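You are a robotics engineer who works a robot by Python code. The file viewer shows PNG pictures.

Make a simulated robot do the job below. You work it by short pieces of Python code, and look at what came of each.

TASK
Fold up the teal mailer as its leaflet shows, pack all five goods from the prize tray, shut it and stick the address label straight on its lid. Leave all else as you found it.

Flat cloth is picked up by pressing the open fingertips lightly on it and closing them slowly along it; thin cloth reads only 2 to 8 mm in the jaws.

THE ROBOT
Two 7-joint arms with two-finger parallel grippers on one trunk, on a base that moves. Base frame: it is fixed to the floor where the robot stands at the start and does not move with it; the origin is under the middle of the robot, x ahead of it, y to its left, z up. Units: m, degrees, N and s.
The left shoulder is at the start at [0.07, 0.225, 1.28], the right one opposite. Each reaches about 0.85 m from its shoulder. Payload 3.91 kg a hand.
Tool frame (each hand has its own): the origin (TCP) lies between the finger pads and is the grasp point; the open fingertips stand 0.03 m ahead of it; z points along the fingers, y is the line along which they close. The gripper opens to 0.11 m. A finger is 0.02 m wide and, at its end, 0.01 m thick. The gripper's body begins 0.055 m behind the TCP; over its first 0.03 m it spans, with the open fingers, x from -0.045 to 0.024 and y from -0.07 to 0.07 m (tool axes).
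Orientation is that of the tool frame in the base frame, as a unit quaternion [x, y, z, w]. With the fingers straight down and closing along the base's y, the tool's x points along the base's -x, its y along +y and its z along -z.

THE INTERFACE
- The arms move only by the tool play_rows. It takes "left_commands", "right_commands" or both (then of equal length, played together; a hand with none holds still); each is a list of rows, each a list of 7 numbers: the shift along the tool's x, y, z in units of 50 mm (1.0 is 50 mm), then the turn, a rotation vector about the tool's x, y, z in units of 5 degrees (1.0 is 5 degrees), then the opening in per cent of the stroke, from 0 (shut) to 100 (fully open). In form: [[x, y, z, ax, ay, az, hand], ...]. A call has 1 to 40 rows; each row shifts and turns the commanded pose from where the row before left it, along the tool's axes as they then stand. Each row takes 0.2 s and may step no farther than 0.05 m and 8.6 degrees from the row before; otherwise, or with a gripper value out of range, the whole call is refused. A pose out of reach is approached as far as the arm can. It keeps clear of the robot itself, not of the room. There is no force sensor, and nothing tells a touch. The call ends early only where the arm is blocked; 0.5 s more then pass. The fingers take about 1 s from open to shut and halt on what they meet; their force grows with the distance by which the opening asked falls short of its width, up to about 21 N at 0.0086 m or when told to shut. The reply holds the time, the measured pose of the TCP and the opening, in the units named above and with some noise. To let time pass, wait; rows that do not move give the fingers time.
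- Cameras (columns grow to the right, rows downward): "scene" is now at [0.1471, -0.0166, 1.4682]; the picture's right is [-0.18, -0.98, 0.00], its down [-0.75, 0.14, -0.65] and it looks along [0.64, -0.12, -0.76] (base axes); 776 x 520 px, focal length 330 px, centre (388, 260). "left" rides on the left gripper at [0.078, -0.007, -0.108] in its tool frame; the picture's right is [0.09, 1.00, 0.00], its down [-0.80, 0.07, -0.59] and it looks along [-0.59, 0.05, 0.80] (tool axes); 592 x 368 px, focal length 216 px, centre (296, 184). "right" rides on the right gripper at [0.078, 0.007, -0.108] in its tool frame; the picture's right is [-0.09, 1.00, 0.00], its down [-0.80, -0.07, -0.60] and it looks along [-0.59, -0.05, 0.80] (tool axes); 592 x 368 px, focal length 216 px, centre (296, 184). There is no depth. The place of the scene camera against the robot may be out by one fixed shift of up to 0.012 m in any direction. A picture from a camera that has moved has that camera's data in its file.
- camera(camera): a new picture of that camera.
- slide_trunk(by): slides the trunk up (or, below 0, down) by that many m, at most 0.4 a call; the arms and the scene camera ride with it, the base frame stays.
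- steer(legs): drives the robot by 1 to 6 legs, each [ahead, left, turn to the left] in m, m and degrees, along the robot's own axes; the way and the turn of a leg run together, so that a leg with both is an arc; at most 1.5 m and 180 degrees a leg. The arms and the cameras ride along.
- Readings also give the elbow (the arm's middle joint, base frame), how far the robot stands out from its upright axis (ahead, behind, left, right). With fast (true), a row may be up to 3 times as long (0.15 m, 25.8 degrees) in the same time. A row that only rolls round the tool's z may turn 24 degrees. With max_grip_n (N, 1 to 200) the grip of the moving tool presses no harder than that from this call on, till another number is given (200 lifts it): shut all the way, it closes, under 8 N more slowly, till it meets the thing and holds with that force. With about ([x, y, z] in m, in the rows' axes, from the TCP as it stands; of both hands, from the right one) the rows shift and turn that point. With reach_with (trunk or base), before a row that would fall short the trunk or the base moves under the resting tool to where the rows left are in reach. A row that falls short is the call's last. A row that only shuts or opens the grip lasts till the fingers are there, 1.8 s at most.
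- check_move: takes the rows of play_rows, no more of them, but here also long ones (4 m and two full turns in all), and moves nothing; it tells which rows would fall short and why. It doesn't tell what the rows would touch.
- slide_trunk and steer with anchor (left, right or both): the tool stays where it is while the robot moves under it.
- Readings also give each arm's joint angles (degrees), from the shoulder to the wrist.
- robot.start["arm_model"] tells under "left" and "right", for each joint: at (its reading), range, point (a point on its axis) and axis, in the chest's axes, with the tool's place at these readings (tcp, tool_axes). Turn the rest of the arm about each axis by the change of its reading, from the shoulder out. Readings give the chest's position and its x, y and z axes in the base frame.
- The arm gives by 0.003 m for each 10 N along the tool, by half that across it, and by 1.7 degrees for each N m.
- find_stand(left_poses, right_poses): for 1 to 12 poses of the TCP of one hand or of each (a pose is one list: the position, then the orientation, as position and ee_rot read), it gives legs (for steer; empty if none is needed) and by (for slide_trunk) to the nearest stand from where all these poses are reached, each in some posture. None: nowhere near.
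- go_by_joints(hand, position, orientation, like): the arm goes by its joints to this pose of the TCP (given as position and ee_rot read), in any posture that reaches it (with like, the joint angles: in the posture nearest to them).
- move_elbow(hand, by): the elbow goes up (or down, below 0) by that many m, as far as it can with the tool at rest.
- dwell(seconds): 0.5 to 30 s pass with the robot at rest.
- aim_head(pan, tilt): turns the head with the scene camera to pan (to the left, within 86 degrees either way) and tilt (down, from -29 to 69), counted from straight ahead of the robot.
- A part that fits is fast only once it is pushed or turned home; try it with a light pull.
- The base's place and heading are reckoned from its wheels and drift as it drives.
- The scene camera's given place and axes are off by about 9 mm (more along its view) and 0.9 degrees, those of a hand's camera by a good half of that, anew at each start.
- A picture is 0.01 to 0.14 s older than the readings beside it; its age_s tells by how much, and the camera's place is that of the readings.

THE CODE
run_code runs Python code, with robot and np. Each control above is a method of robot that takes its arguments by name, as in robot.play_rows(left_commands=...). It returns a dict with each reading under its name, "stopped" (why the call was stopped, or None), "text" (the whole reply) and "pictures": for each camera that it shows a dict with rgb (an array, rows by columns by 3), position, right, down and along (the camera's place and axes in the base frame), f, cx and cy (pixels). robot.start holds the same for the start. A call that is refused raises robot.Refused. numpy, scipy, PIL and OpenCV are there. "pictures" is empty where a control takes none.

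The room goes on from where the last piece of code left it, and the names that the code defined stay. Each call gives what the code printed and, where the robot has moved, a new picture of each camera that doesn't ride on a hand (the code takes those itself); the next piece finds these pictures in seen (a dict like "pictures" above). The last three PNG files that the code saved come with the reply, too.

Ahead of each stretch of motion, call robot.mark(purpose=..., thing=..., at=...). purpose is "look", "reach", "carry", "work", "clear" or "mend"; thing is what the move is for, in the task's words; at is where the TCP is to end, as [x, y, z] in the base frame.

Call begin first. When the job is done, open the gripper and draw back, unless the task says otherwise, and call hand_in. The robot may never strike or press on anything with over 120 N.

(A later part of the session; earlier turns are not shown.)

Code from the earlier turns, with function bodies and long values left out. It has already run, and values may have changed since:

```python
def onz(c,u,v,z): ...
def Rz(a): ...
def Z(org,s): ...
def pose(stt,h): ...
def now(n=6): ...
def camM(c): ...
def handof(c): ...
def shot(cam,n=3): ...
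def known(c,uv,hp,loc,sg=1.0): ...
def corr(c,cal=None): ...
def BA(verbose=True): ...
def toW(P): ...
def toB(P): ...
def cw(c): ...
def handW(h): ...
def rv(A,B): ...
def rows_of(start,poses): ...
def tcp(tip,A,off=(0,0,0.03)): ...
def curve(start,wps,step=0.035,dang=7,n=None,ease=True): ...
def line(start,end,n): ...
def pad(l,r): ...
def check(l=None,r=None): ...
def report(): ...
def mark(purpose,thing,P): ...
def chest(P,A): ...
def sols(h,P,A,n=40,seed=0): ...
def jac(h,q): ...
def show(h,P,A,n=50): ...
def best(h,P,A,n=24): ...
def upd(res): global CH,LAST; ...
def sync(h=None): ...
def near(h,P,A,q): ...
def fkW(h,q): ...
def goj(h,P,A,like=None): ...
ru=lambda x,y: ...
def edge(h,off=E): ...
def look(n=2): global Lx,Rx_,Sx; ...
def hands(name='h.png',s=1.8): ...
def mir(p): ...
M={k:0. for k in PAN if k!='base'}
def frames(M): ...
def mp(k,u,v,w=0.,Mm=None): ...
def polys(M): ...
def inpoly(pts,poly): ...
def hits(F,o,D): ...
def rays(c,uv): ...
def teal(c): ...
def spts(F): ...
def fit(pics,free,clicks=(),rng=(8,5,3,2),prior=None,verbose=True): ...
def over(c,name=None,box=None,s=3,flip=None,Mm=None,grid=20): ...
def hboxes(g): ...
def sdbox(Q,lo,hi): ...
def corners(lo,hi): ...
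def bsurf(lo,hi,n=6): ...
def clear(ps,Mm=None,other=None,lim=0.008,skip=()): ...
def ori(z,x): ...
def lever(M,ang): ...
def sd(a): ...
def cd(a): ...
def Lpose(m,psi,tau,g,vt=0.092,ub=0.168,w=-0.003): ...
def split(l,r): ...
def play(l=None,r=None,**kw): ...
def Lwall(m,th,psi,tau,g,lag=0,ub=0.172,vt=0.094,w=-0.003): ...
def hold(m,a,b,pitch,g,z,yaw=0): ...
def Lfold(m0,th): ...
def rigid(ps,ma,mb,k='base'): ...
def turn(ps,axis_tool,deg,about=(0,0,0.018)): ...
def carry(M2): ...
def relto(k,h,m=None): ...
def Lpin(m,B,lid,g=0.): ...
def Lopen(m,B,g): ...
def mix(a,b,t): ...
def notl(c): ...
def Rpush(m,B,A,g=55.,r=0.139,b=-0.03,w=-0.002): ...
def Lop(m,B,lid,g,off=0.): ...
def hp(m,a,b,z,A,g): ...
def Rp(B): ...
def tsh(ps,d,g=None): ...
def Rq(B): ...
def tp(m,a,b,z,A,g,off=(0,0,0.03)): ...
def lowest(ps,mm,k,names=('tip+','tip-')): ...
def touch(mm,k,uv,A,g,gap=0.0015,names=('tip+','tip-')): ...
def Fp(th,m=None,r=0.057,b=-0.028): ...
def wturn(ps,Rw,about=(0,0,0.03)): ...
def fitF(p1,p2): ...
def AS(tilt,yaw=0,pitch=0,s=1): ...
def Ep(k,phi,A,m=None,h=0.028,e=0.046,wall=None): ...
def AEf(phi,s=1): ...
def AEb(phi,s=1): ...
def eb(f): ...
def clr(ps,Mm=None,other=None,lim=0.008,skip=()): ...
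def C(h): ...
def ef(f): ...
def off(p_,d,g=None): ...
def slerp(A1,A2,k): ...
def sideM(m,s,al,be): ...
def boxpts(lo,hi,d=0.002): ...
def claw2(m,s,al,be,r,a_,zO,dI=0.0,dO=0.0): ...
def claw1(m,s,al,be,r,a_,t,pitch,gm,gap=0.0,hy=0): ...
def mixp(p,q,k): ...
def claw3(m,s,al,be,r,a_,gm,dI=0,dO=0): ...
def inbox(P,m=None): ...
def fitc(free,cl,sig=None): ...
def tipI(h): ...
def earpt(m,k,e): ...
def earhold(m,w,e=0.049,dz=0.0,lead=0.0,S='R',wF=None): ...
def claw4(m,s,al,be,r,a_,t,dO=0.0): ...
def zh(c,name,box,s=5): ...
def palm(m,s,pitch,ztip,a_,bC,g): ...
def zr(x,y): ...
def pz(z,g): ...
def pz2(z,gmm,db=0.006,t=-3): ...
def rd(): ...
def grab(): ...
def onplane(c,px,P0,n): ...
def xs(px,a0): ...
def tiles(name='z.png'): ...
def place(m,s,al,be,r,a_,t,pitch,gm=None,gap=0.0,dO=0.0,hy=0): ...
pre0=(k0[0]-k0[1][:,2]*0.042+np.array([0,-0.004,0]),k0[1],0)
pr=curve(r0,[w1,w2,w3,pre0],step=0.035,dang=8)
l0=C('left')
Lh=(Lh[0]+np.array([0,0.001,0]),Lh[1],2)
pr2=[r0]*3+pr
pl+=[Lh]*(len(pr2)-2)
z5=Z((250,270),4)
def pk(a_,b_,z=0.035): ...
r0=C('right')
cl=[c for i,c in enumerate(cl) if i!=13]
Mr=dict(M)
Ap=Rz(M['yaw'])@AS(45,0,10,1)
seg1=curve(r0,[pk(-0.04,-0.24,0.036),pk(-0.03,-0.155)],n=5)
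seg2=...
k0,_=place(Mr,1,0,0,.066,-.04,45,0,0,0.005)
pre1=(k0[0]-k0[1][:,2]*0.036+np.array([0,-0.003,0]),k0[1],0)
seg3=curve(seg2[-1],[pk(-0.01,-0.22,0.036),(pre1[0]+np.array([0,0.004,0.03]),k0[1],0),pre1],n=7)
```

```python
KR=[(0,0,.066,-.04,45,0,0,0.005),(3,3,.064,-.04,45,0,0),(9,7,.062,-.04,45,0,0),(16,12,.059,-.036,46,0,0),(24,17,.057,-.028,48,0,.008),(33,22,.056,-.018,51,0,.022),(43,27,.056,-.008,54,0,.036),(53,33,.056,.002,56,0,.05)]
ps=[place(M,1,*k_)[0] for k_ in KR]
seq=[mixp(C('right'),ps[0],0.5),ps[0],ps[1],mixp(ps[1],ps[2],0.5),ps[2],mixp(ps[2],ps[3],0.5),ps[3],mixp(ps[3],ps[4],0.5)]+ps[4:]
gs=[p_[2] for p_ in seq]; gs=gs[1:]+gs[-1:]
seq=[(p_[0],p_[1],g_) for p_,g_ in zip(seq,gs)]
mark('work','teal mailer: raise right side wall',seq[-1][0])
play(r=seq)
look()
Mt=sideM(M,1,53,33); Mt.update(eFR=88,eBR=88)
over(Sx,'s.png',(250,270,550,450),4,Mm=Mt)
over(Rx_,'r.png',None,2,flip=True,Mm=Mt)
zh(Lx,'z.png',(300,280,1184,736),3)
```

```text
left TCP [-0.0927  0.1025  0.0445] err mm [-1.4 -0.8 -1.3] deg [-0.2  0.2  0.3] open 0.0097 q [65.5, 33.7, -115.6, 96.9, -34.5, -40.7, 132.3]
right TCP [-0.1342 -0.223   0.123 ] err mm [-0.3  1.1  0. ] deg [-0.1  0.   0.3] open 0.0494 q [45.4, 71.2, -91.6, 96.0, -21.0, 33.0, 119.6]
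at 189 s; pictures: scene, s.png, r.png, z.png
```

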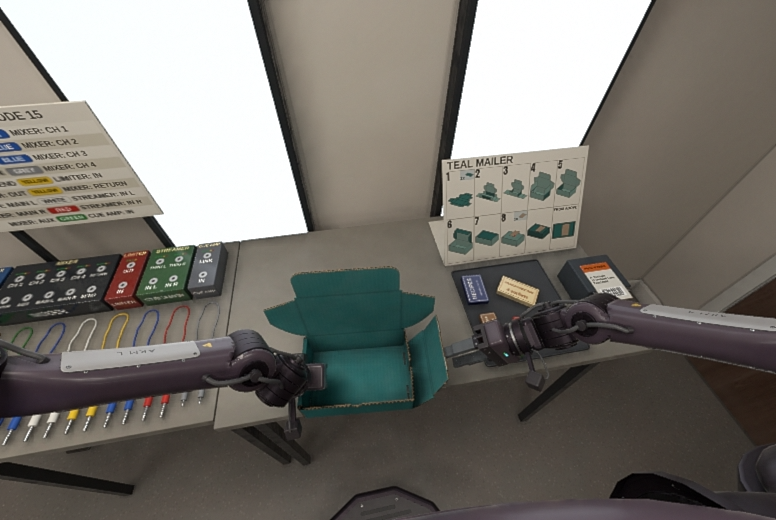

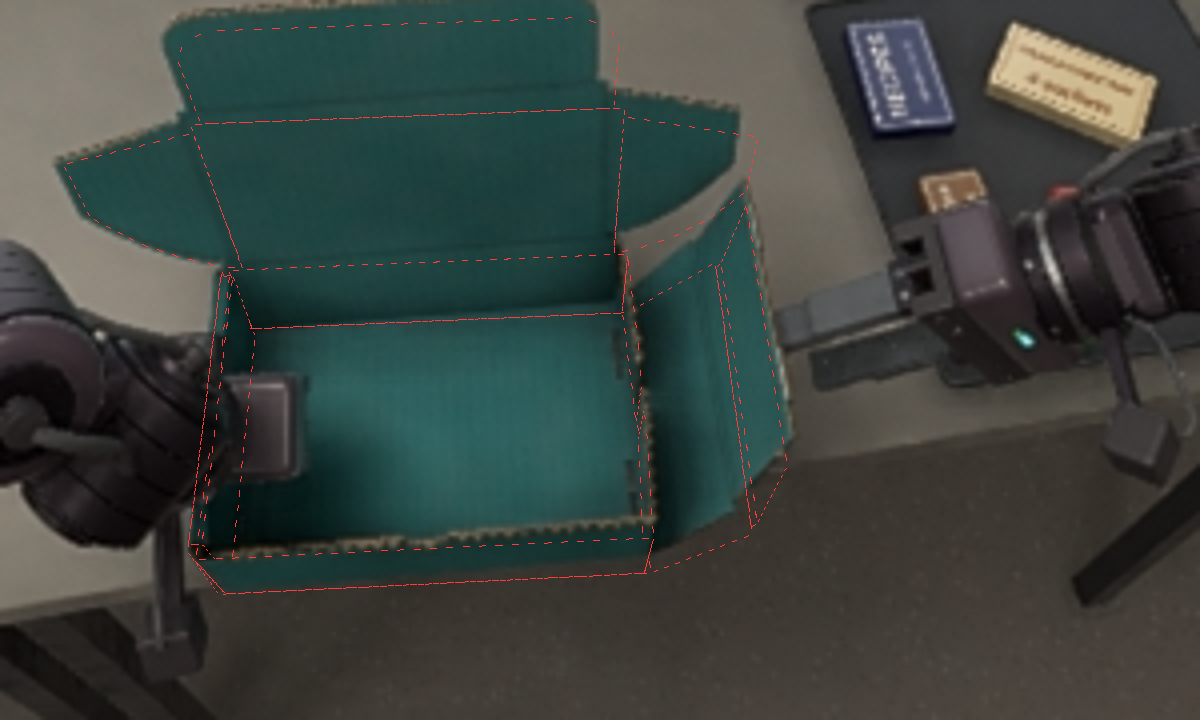

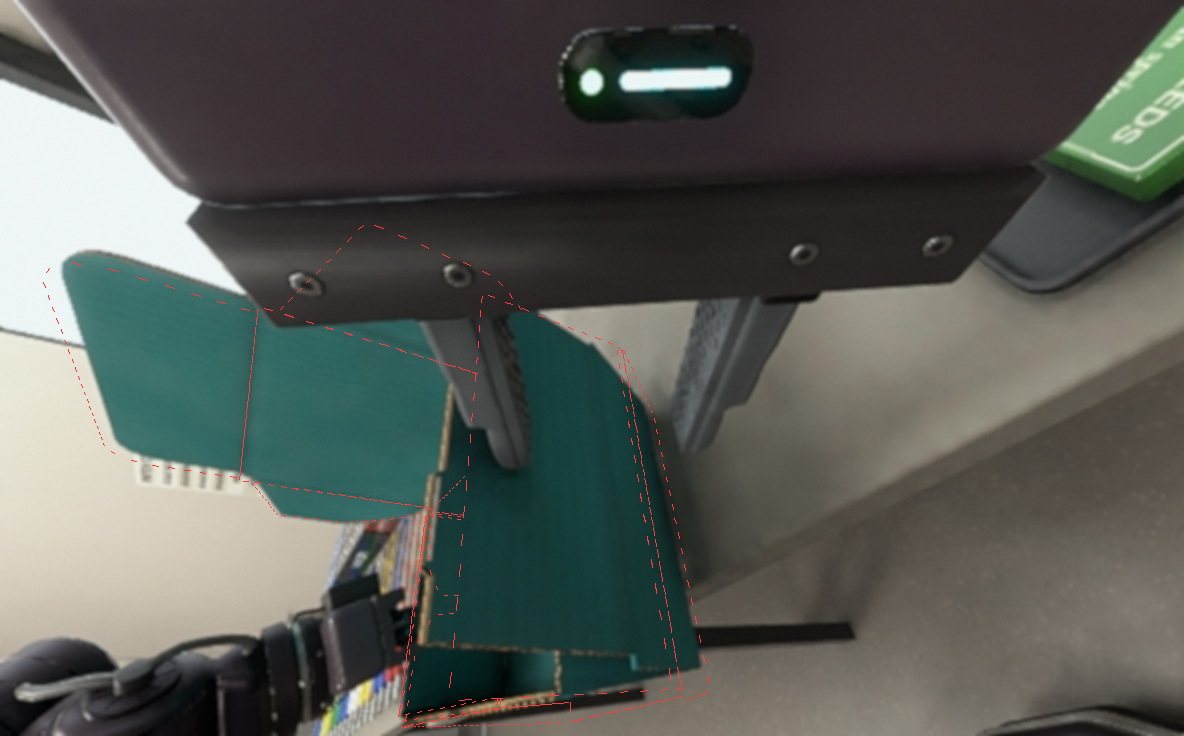

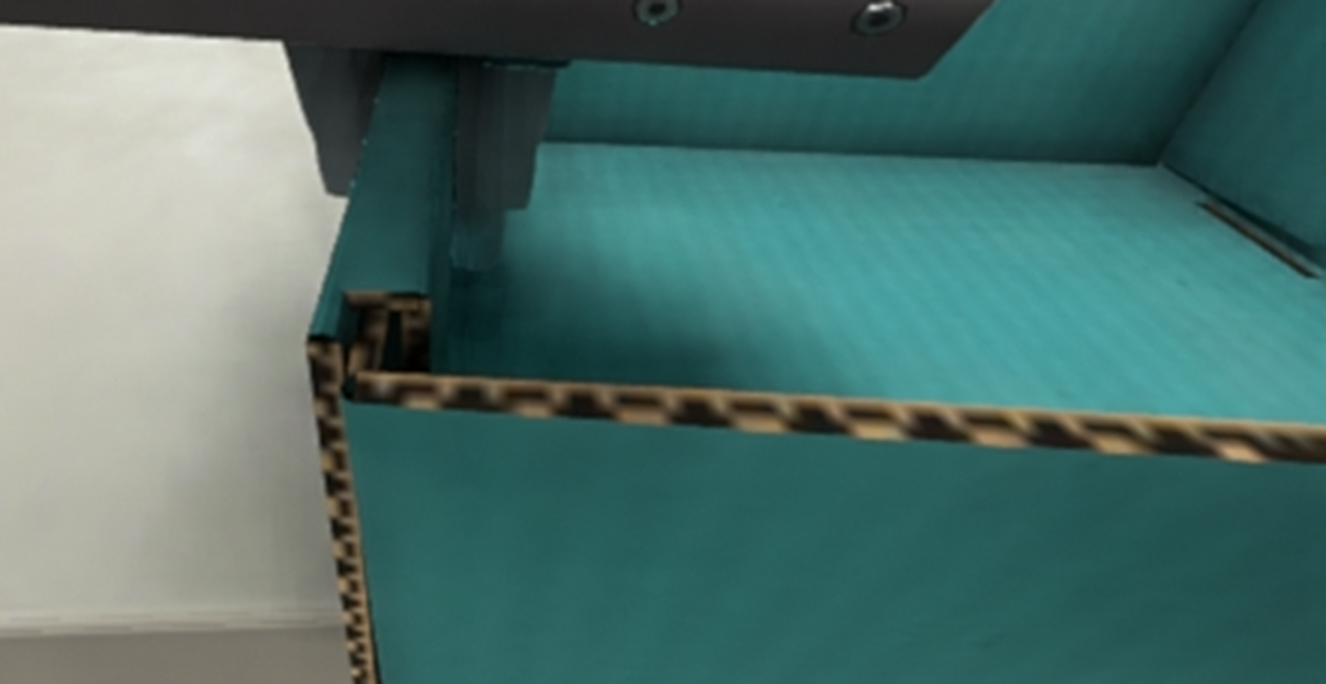

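```python
M.update(sR=50,pR=15,iR=15,roll=-2.5,z=6)
def zl(x,y): return ru(300+x/1.5,280+y/1.5)
cl=[(Sx,z5(654,521),'F',(-0.1535,-0.113)),(Sx,z5(199,552),'F',(-0.1535,0.113)),(Sx,z5(55,160),'fL',(0.267,0.174)),(Sx,z5(739,107),'fR',(0.267,-0.174)),(Sx,z5(745,183),'iR',(0.068,-0.2775)),(Sx,z5(792,436),'iR',(-0.068,-0.2775)),
(Rx_,ru(421,643),'iR',(-0.068,-0.2775)),(Rx_,ru(633,668),'sR',(-0.075,-0.196)),(Rx_,ru(699,665),'base',(-0.075,-0.1165)),(Rx_,ru(558,692),'F',(-0.1535,-0.113)),
(Lx,zl(1162,165),'base',(0.075,-0.113)),(Lx,zl(358,386),'F',(-0.1535,0.113))]
fitc(['u','v','z','yaw','roll','sR','bR','F','B'],cl)
print(np.round(mp('base',0,0.1165,0,M),4),np.round(mp('base',0,-0.1165,0,M),4))
over(Rx_,'r.png',None,2,flip=True)
```

```text
{'u': -101.6, 'v': -12.2, 'z': 1.1, 'yaw': -5.9, 'roll': -2.1, 'sR': 62.4, 'bR': 10.6, 'F': 87.4, 'B': 87.8} res [[0.4, -1.3], [0.5, 0.9], [0.3, 0.3], [0.5, -0.4], [0.5, -1.5], [0.9, -0.4], [0.4, -0.2], [-0.2, 0.4], [-4.0, -0.3], [0.3, -0.6], [0.5, 0.5], [0.8, 0.3]]
[-0.0896  0.1036 -0.0032] [-0.1135 -0.128   0.0054]
at 189 s; pictures: r.png
```

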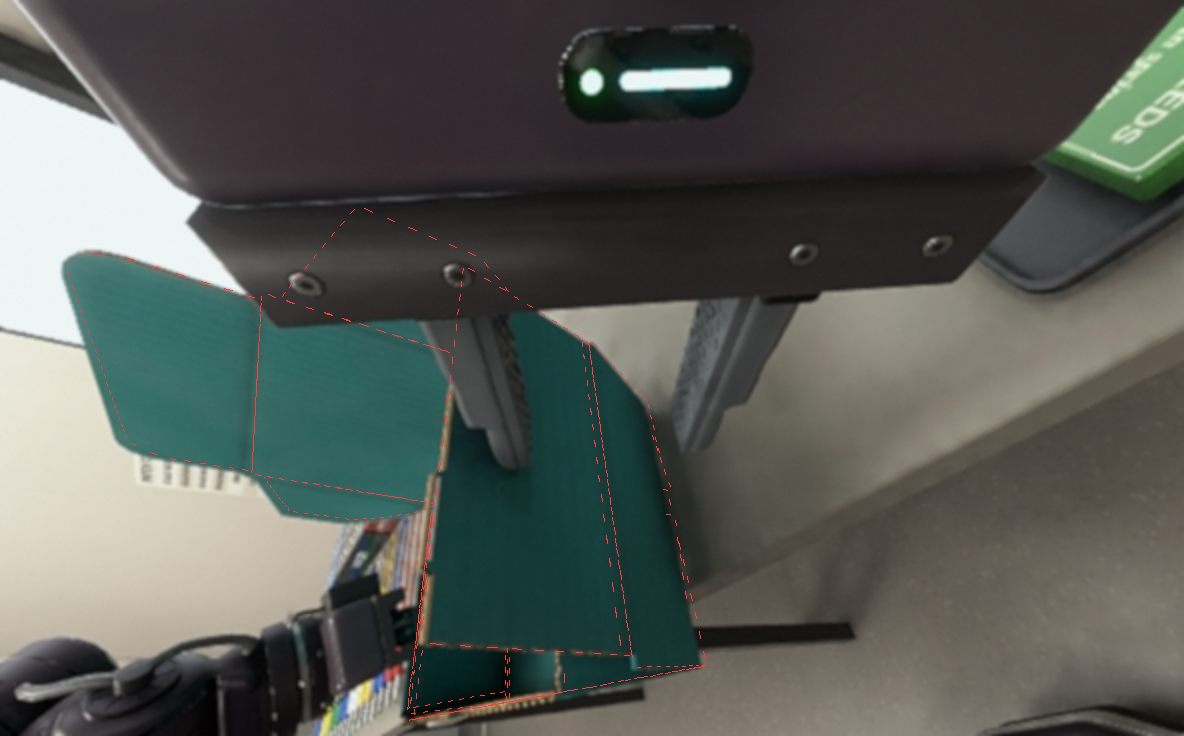

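```python
M.update(z=6.2,roll=-2.1)
fitc(['u','v','yaw','sR','bR','F','B'],cl)
def Mroll(ro):
    m=dict(M); m['roll']=ro; m['z']=2-116.5*np.sin(np.radians(ro)); return m
seq=[]
for ro,k_ in [(-2.1,(70,18,.053,.004,58,0,.060)),(-2,(78,26,.054,.008,59,0,.070)),(-1.5,(85,35,.057,.010,59,0,.078)),(-1,(89,45,.059,.012,56,0,.081)),(-0.5,(90,55,.061,.012,50,0,None)),(0,(90,65,.062,.012,43,0,None)),(0,(90,75,.063,.012,36,0,None)),(0,(90,85,.063,.012,29,2,None)),(0,(90,95,.063,.012,23,4,None)),(0,(90,105,.063,.012,17,7,None)),(0,(90,115,.063,.012,12,10,None))]:
    p_,mm=place(Mroll(ro),1,*k_,dO=0.001); seq.append(p_); print(k_[:3],np.round(p_[0],4),round(p_[2]*1.1),[o for o in clear(p_,mm,C('left')) if o[1][-1]!='R' or o[0][:3]!='tip'])
print(C('right')[0],check(None,seq))
```

```text
{'u': -104.6, 'v': -11.5, 'yaw': -5.0, 'sR': 59.2, 'bR': 13.2, 'F': 88.3, 'B': 87.6} res [[1.0, -2.1], [0.2, 2.2], [-1.7, 1.4], [-0.1, -1.8], [2.3, -2.2], [4.2, -1.0], [2.7, 1.2], [-1.3, -0.0], [-1.2, -2.1], [5.4, -1.2], [-2.2, 4.3], [0.4, 0.4]]
(70, 18, 0.053) [-0.117  -0.2007  0.1361] 60 []
(78, 26, 0.054) [-0.1107 -0.174   0.1333] 70 []
(85, 35, 0.057) [-0.1065 -0.1486  0.125 ] 78 []
(89, 45, 0.059) [-0.1031 -0.1327  0.1173] 81 []
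(90, 55, 0.061) [-0.1025 -0.1257  0.1113] 86 []
(90, 65, 0.062) [-0.102  -0.1205  0.1076] 84 []
(90, 75, 0.063) [-0.1016 -0.1151  0.1042] 82 []
(90, 85, 0.063) [-0.1014 -0.1107  0.1004] 79 [('fin-', 'eBR', 7)]
(90, 95, 0.063) [-0.1018 -0.1075  0.0951] 76 [('fin-', 'eBR', 5)]
(90, 105, 0.063) [-0.1029 -0.105   0.0895] 72 [('fin-', 'eBR', 3)]
(90, 115, 0.063) [-0.1045 -0.1038  0.0829] 67 [('fin-', 'eBR', 0), ('fin-', 'sR', 7)]
[-0.1338777  -0.22406701  0.12298016] every row is in reach
at 189 s; pictures: scene
```

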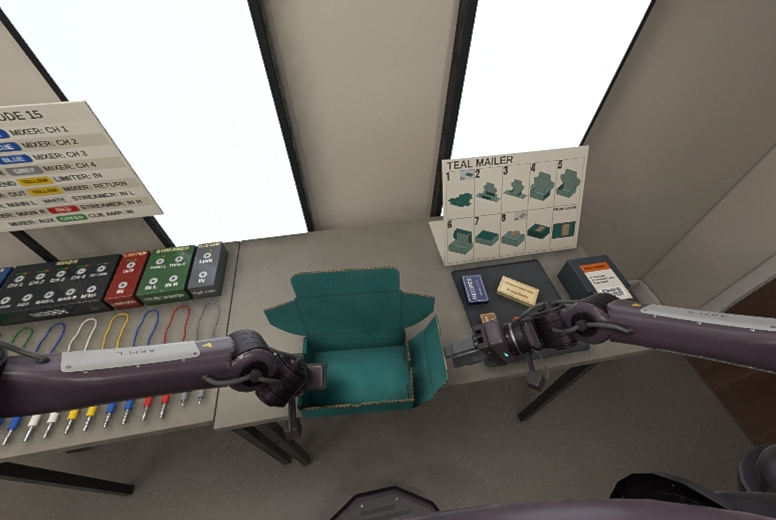

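```python
M.update(u=-103.3,v=-12,yaw=-5.6)
seq=[]; aR=0.002
for ro,k_ in [(-2.1,(69,18,.053,-.003,57,0,.060)),(-2,(77,26,.054,0,59,0,.070)),(-1.5,(84,35,.057,aR,59,0,.078)),(-1,(88,45,.059,aR,56,0,.084)),(-0.5,(90,55,.061,aR,50,0,None)),(0,(90,65,.062,aR,43,0,None)),(0,(90,75,.063,aR,36,0,None)),(0,(90,85,.063,aR,29,2,None)),(0,(90,95,.063,aR,23,4,None)),(0,(90,105,.063,aR,17,7,None)),(0,(90,115,.063,aR,12,10,None))]:
    p_,mm=place(Mroll(ro),1,*k_,dO=0.001); seq.append(p_)
gs=np.array([68,77,85,85,85,85,80,76,72,67,67])/1.1
seq=[(p_[0],p_[1],g_) for p_,g_ in zip(seq,gs)]
mark('work','teal mailer: roll right inner wall over',seq[-1][0])
play(r=seq)
look()
M.update(roll=0,z=2,sR=90,pR=57,iR=57,eFR=90,eBR=90)
over(Sx,'s.png',(250,270,550,450),4)
over(Rx_,'r.png',None,2,flip=True)
over(Lx,'l.png',None,2,flip=True)
```

```text
left TCP [-0.0921  0.1032  0.0451] err mm [-0.8 -0.1 -0.7] deg [-0.1  0.1  0. ] open 0.0092 q [65.5, 33.5, -115.8, 96.9, -34.3, -40.8, 132.0]
right TCP [-0.1131 -0.1028  0.0835] err mm [1.1 0.6 0.7] deg [-0.  -0.1  0. ] open 0.0668 q [58.0, 41.3, -97.4, 102.2, -47.5, -31.1, 142.0]
at 192 s; pictures: scene, s.png, r.png, l.png
```

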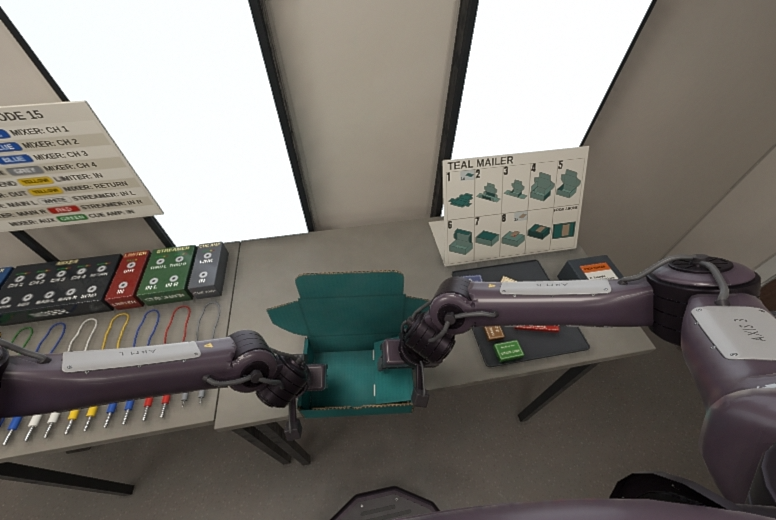

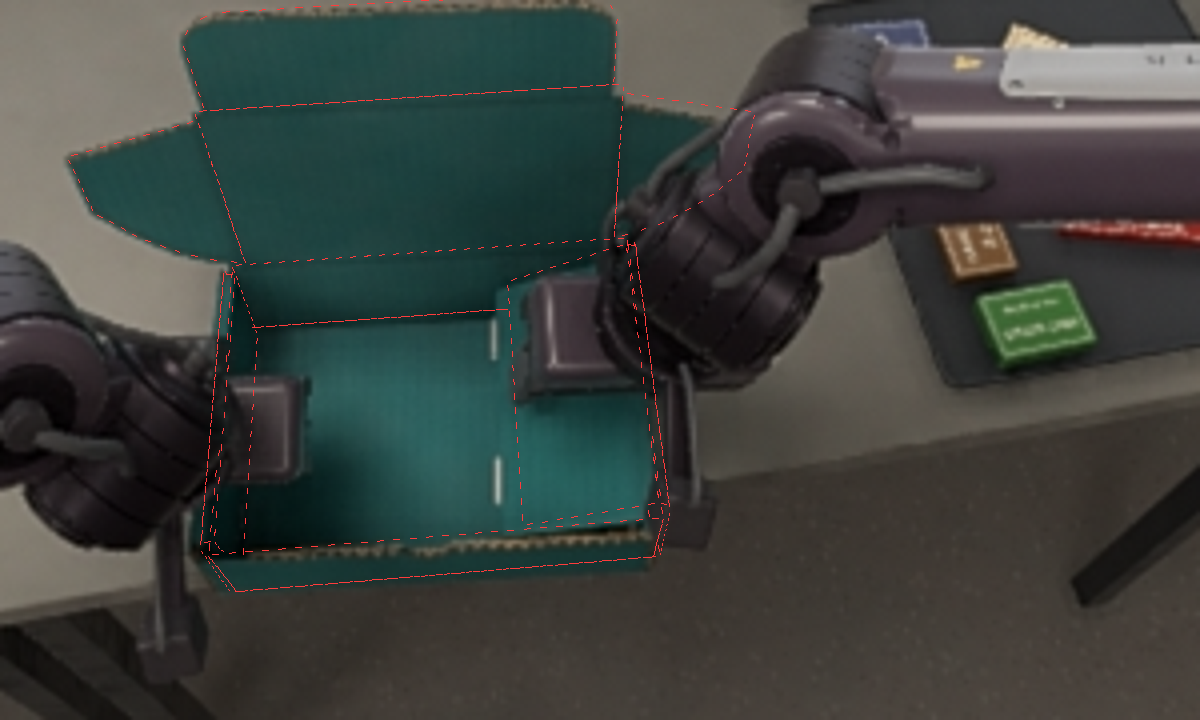

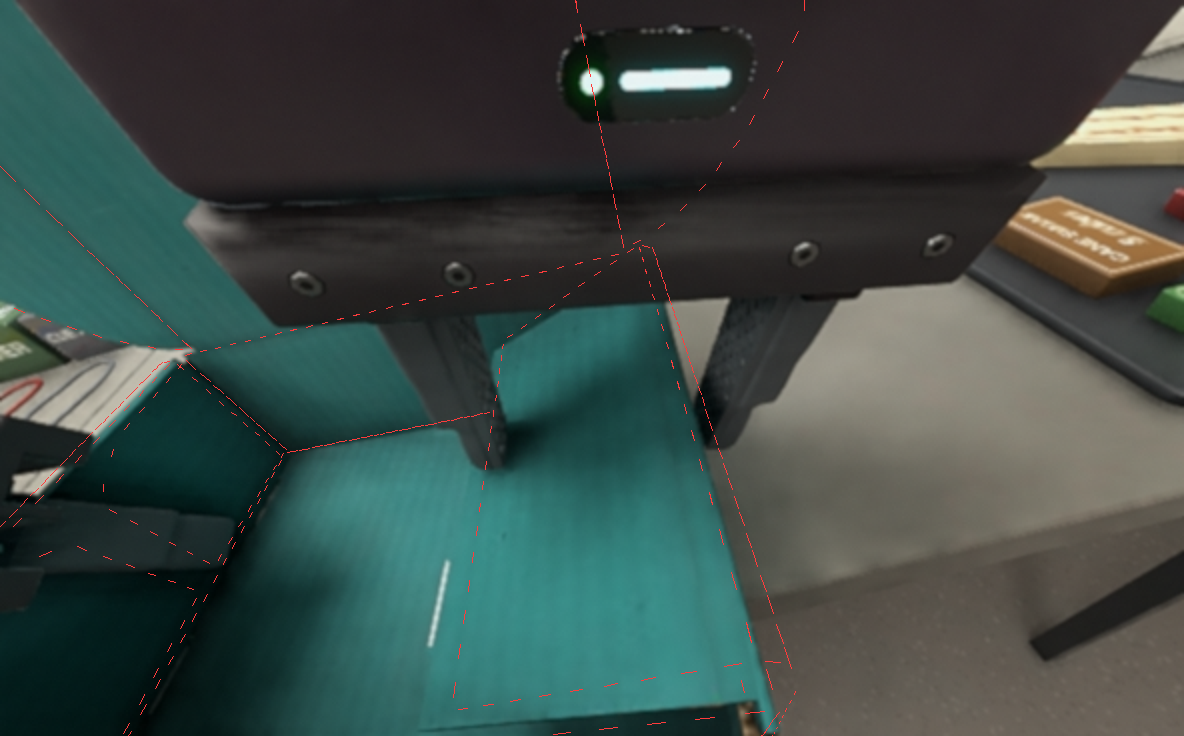

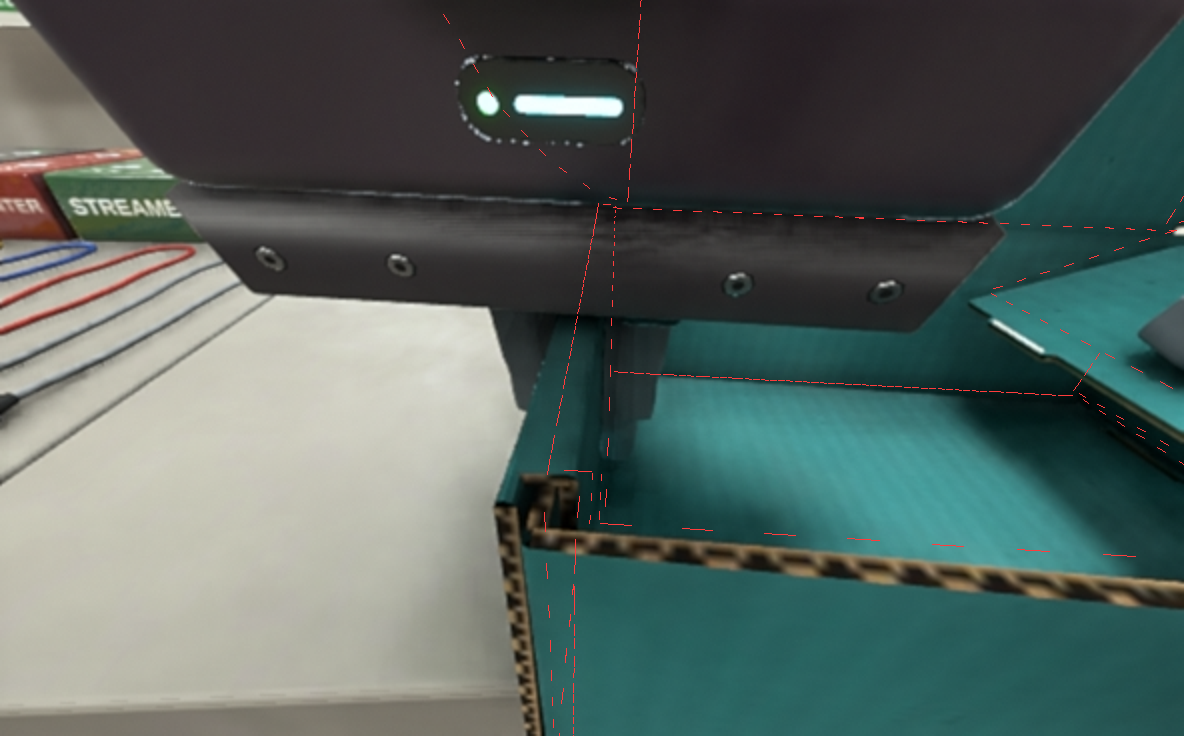

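```python
M.update(u=-107.7,v=-9,yaw=-7.3)
cl=[(Sx,z5(652,537),'F',(-0.1535,-0.113)),(Sx,z5(199,555),'F',(-0.1535,0.113)),(Sx,z5(68,159),'fL',(0.267,0.174)),(Sx,z5(499,289),'iR',(0.068,-0.2775)),
(Rx_,ru(422,730),'iR',(-0.068,-0.2775)),(Rx_,ru(752,702),'iR',(-0.0715,-0.2025)),(Rx_,ru(287,453),'base',(0.075,0.110)),
(Lx,ru(1075,396),'base',(0.075,-0.113)),(Lx,ru(538,538),'F',(-0.1535,0.113)),(Lx,ru(971,301),'iR',(0.068,-0.2775))]
fitc(['u','v','yaw','sR','bR','F','B'],cl)
tipI('right')
over(Rx_,'r.png',None,2,flip=True)
P_,A_=handW('right')[:2]; print(inbox(P_+A_@np.array([0,0.0334,0.03])))
```

```text
{'u': -106.8, 'v': -8.7, 'yaw': -6.0, 'sR': 90.4, 'bR': 112.7, 'F': 89.0, 'B': 86.8} res [[1.5, -2.8], [0.3, 1.3], [-1.4, -0.3], [0.8, -0.3], [-3.0, -2.4], [5.2, 1.8], [-0.4, -1.8], [0.6, -2.6], [-0.1, -0.2], [-7.8, 4.4]]
I: r 0.0602 off 0.0001   O: z 0.0458 off 0.0045
[ 0.00721769 -0.05524003  0.06146496]
at 192 s; pictures: r.png
```

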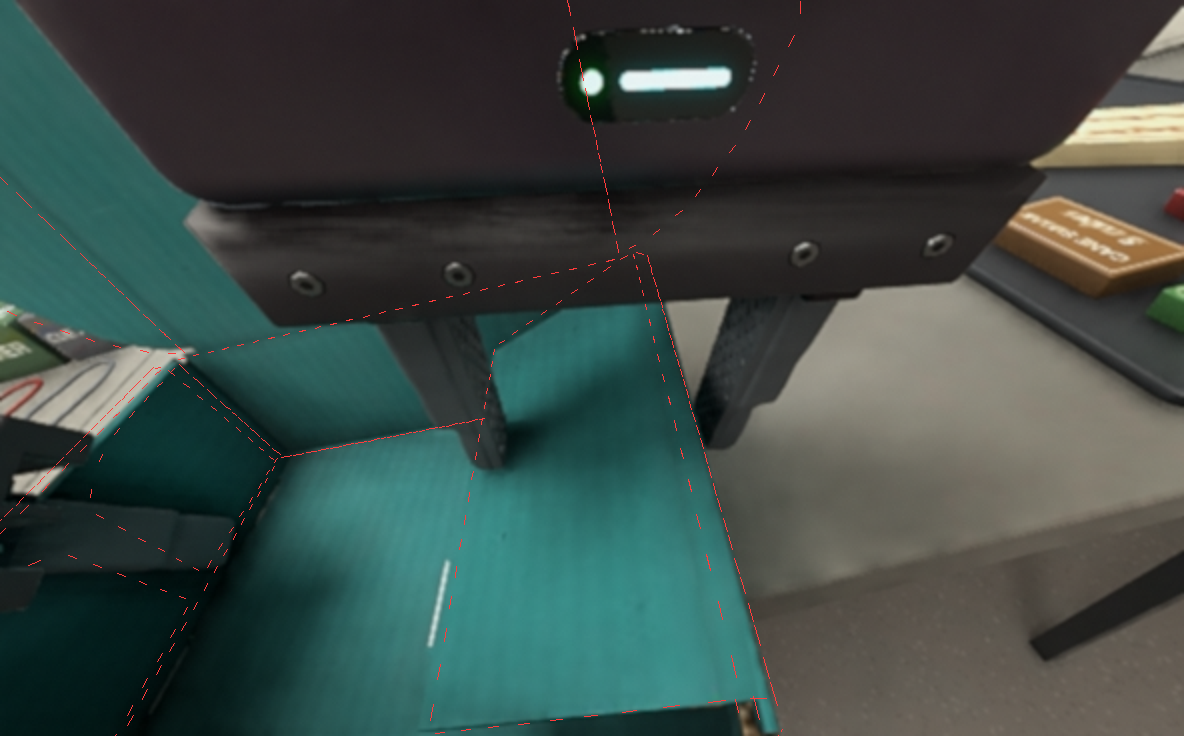

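```python
M.update(yaw=-6.5,v=-8.7,u=-106.8)
aR=0.008
def Msh(k):
    m=dict(M); m['u']+=35*k; return m
KK=[(0.08,(90,123,.062,aR,8,12),0.001),(0.25,(90,133,.062,aR,5,15),0.001),(0.45,(90,143,.063,aR,2,18),0.001),(0.65,(90,152,.063,aR,0,20),0.001),(0.85,(90,160,.064,aR,-1,22),0.001),(0.97,(90,167,.064,aR,-2,22),0.002),(1,(90,173,.064,aR,-2.5,22),0.003)]
pr=[];pl=[]
Lh=C('left')
for k,k_,dO in KK:
    p_,mm=place(Msh(k),1,*k_,dO=dO); pr.append(p_); pl.append(off(Lh,(0.035*k,0,0)))
    print(k_[:3],np.round(p_[0],4),round(p_[2]*1.1),np.round(inbox(p_[0]+p_[1][:,2]*0.03,mm),4),[o for o in clear(p_,mm,pl[-1]) if o[1][-1]!='R'])
Mn=Msh(1)
def pzR(z,gmm,db=0.0055,t=-3,m=None):
    m=m or M
    return tp(m,aR,-(0.1133+0.0008+db),z,Rz(m['yaw'])@AS(t,0,22,1),gmm/1.1)
fin=[pzR(0.017,17,0.004,m=Mn),pzR(0.0155,17,0.0055,m=Mn),pzR(0.015,17,0.0055,m=Mn)]
print([np.round(p_[0],4) for p_ in fin])
pr+=fin; pl+=[pl[-1]]*3
gs=[p_[2] for p_ in pr]; gs=gs[1:]+gs[-1:]
pr=[(p_[0],p_[1],g_) for p_,g_ in zip(pr,gs)]
print(np.round(np.array(gs)*1.1),check(pl,pr))
```

```text
(90, 123, 0.062) [-0.1117 -0.1005  0.0781] 62 [ 0.0089 -0.0879  0.0491] []
(90, 133, 0.062) [-0.1077 -0.1017  0.0706] 56 [ 0.0086 -0.0909  0.0417] []
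(90, 143, 0.063) [-0.1028 -0.1033  0.0628] 49 [ 0.0083 -0.0943  0.0343] []
(90, 152, 0.063) [-0.0974 -0.1062  0.057 ] 40 [ 0.008  -0.0983  0.0288] []
(90, 160, 0.064) [-0.092  -0.1099  0.0514] 34 [ 0.0079 -0.1028  0.0236] []
(90, 167, 0.064) [-0.0883 -0.1144  0.0486] 28 [ 0.0078 -0.1078  0.0208] []
(90, 173, 0.064) [-0.0877 -0.1184  0.0468] 23 [ 0.0078 -0.1122  0.019 ] []
[array([-0.0882, -0.1241,  0.0448]), array([-0.0884, -0.1256,  0.0433]), array([-0.0884, -0.1256,  0.0428])]
[56. 49. 40. 34. 28. 23. 17. 17. 17. 17.] every row is in reach
at 192 s; pictures: scene
```

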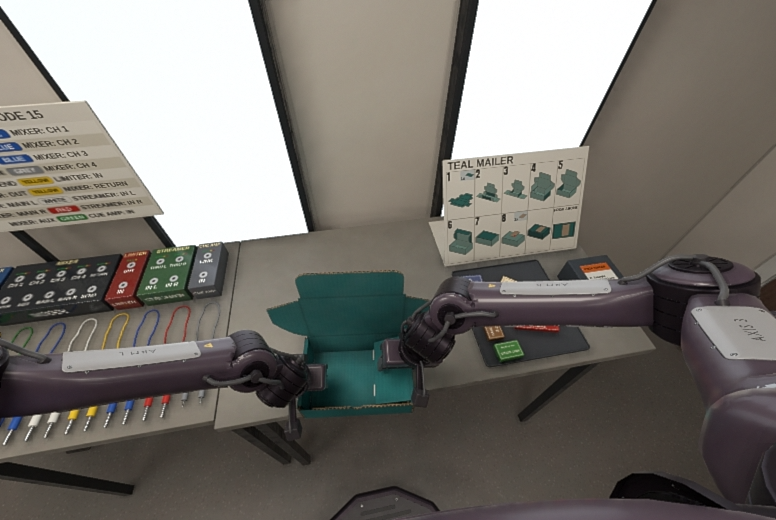

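```python
play(l=pl,r=pr)
M.update(u=Mn['u'],sR=90,pR=70,iR=109)
look()
over(Sx,'s.png',(250,250,550,430),4)
over(Rx_,'r.png',None,2,flip=True)
zh(Rx_,'z.png',(450,280,850,736),5)
```

```text
left TCP [-0.0586  0.1011  0.0441] err mm [-2.3 -2.3 -1.7] deg [-0.3  0.1 -0.3] open 0.0092 q [66.4, 30.7, -114.6, 90.2, -35.1, -35.8, 130.7]
right TCP [-0.0889 -0.115   0.0519] err mm [-0.5 10.6  9.2] deg [ 2.7 -0.4  0.2] open 0.0237 q [57.0, 32.6, -102.5, 94.1, -46.0, -48.7, 145.5]
at 194 s; pictures: scene, s.png, r.png, z.png
```

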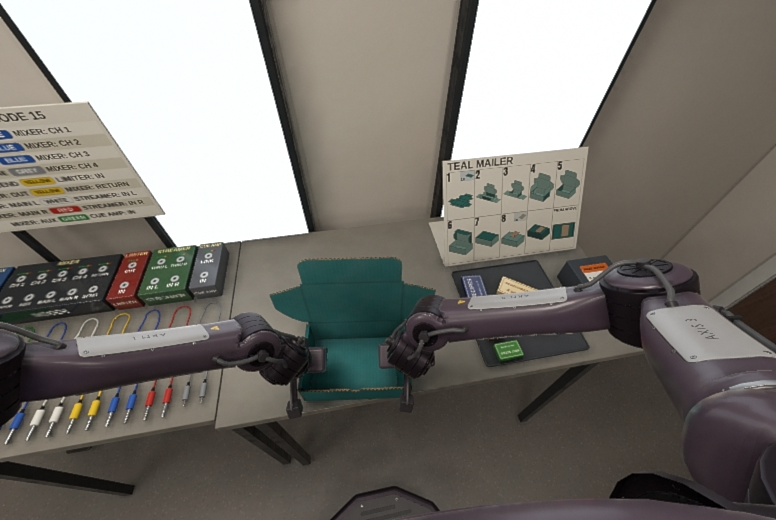

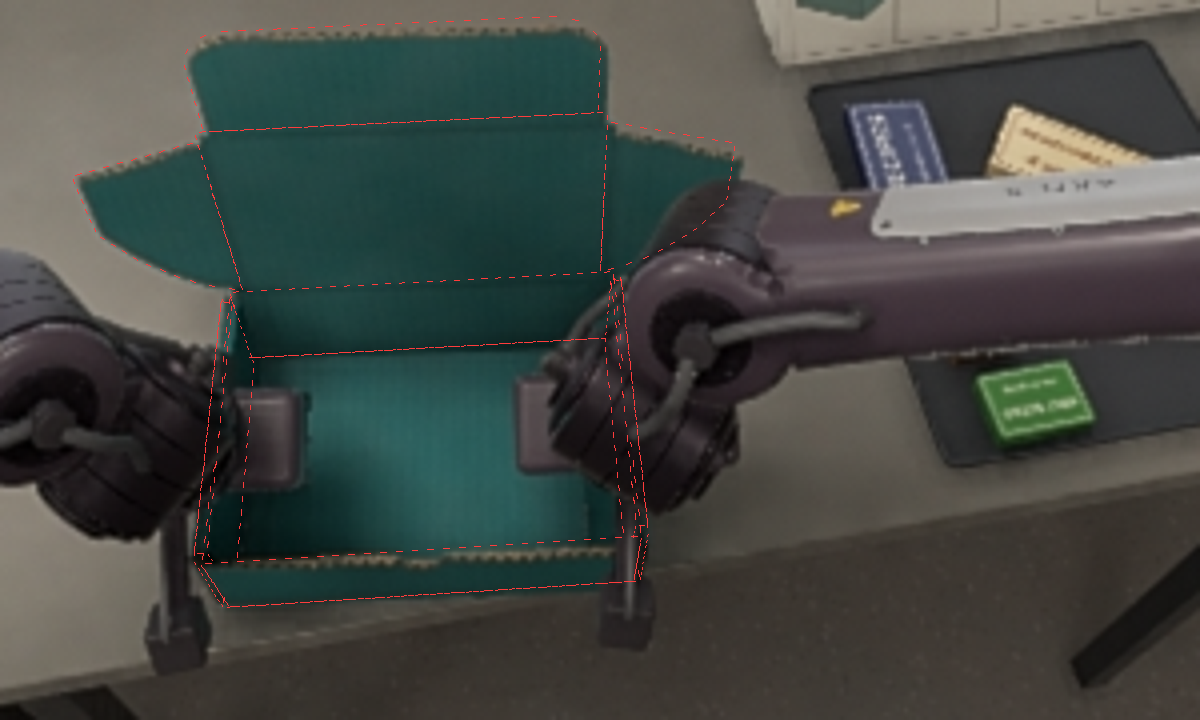

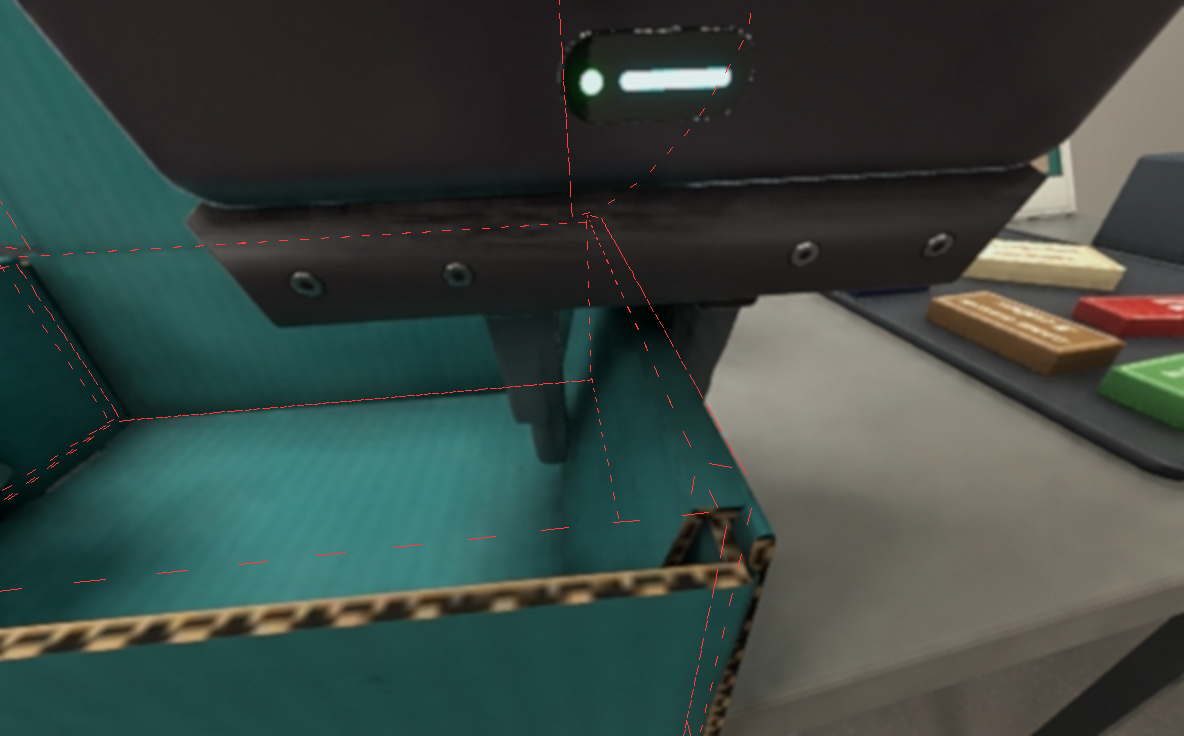

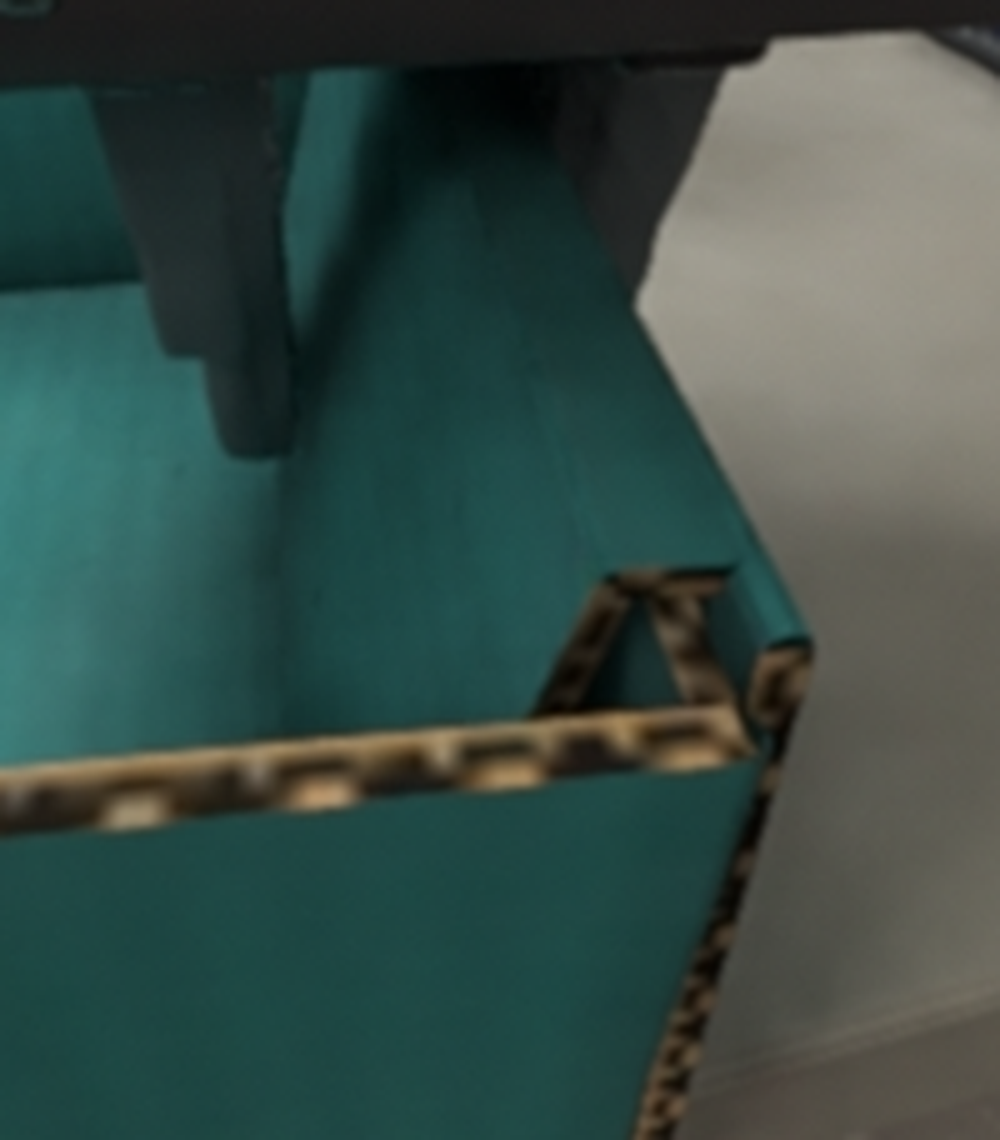

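```python
z6=Z((250,250),4)
def zR(x,y): return ru(450+x/2.5,280+y/2.5)
M.update(pR=88,iR=78,yaw=-8,u=-75)
cl=[(Sx,z6(200,567),'F',(-0.1535,0.113)),(Sx,z6(78,181),'fL',(0.267,0.174)),(Sx,z6(742,160),'fR',(0.267,-0.174)),
(Rx_,zR(785,660),'sR',(-0.075,-0.196)),(Rx_,zR(625,585),'iR',(-0.0715,-0.2025)),(Rx_,zR(738,732),'F',(-0.1535,-0.113)),(Rx_,ru(121,422),'base',(0.075,0.110))]
fitc(['u','v','yaw','sR','pR','F','B'],cl)
c_=cw(Rx_); ex=Rz(M['yaw'])[:,0]
print('outer',xs(zR(815,655),-0.075),xs(zR(755,665),-0.075),xs(zR(680,1100),-0.075),xs(zR(645,1100),-0.075))
print('spine',xs(zR(735,565),-0.0715),xs(zR(615,568),-0.0715),'inner face',xs(zR(598,585),-0.0715),xs(zR(535,712),-0.0708))
print('foot',[np.round(inbox(onz(c_,*zR(x,y),0.008))*1000,1) for x,y in ((283,500),(290,700))])
P_,A_=handW('right')[:2]; print('I tip',inbox(P_+A_@np.array([0,0.0118,0.03])),'TCP',inbox(P_))
over(Rx_,'r.png',None,2,flip=True)
```

```text
{'u': -77.1, 'v': -7.9, 'yaw': -7.4, 'sR': 90.4, 'pR': 75.1, 'F': 88.5, 'B': 87.2} res [[-0.8, 1.4], [-1.4, 0.4], [-0.5, -0.6], [-1.1, -0.4], [1.1, 0.5], [0.1, 0.1], [-1.8, -1.5]]
outer [ -75.  -116.9   81.8] [ -75.  -114.4   81.6] [ -75.  -116.4   39.4] [ -75.  -114.2   40.1]
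spine [ -71.5 -114.7   83.5] [ -71.5 -109.4   84.1] inner face [ -71.5 -108.7   83.1] [ -70.8 -106.6   73.6]
foot [array([  9. , -92.5,   8. ]), array([-22.7, -92.2,   8. ])]
I tip [ 0.0132779  -0.09599722  0.02412668] TCP [ 0.00200057 -0.10776036  0.05194196]
at 194 s; pictures: r.png
```

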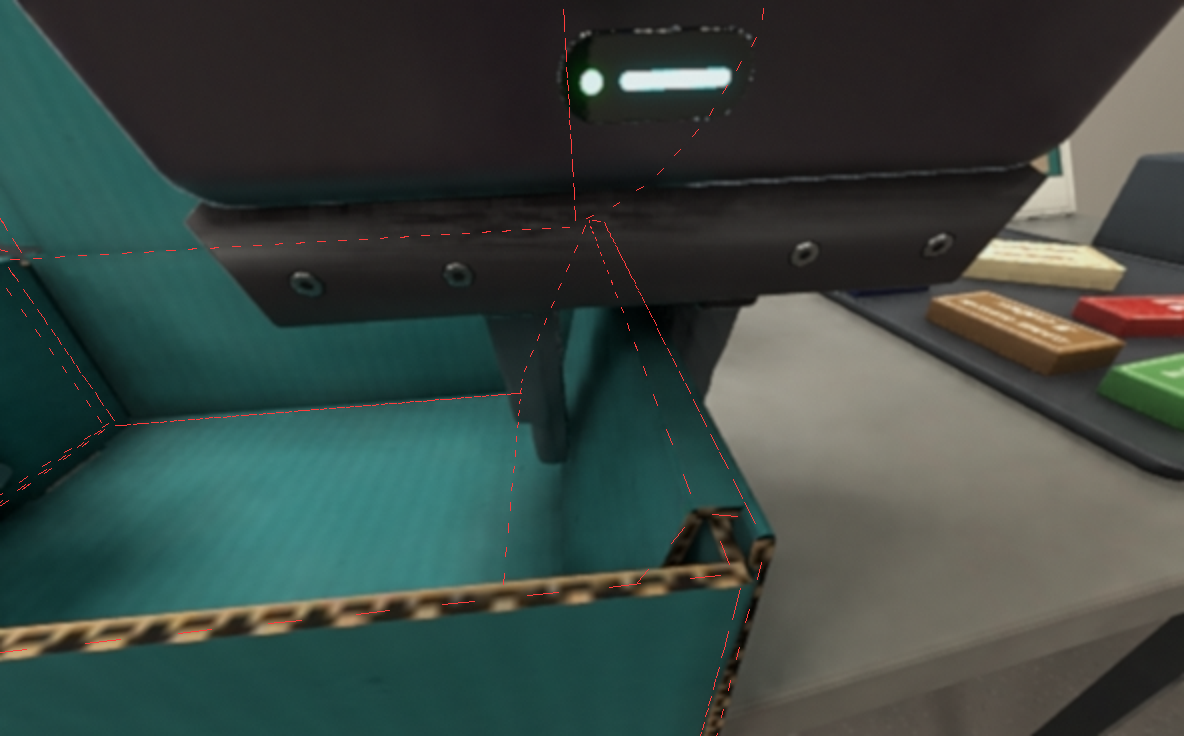

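```python
aR=0.013
def pf(face,z,gmm,t=-3,gcmd=None):
    p_=tp(M,aR,-(face+gmm/2)/1000,z,Rz(M['yaw'])@AS(t,0,22,1),(gcmd or gmm)/1.1); return p_
pr=[pf(98,0.022,26,-1.5,27),pf(97,0.026,27,-1,27),pf(100,0.028,26,-1.5,23.5),pf(104.5,0.029,23.5,-2,20),pf(108,0.029,20,-2.5,17),pf(111,0.028,17),pf(111,0.027,17)]
mark('mend','teal mailer: right inner wall to its slots',pr[-1][0])
play(r=pr)
look()
c_=cw(Rx_)
P_,A_=handW('right')[:2]; print('I tip',inbox(P_+A_@np.array([0,0.0085,0.03])),'TCP',inbox(P_))
zh(Rx_,'z.png',(450,280,850,736),5)
```

```text
left TCP [-0.0581  0.0985  0.045 ] err mm [-1.8 -4.9 -0.8] deg [-0.7  0.3 -0.2] open 0.0093 q [66.5, 31.1, -114.6, 90.8, -34.7, -35.7, 130.6]
right TCP [-0.0896 -0.1187  0.0547] err mm [ 0.8  6.4 -0.1] deg [1.5 0.  0.2] open 0.0203 q [56.3, 32.7, -100.8, 94.7, -49.5, -50.1, 147.6]
I tip [ 0.01303875 -0.10381153  0.02661128] TCP [ 0.00178752 -0.11150236  0.05465608]
at 196 s; pictures: scene, z.png
```

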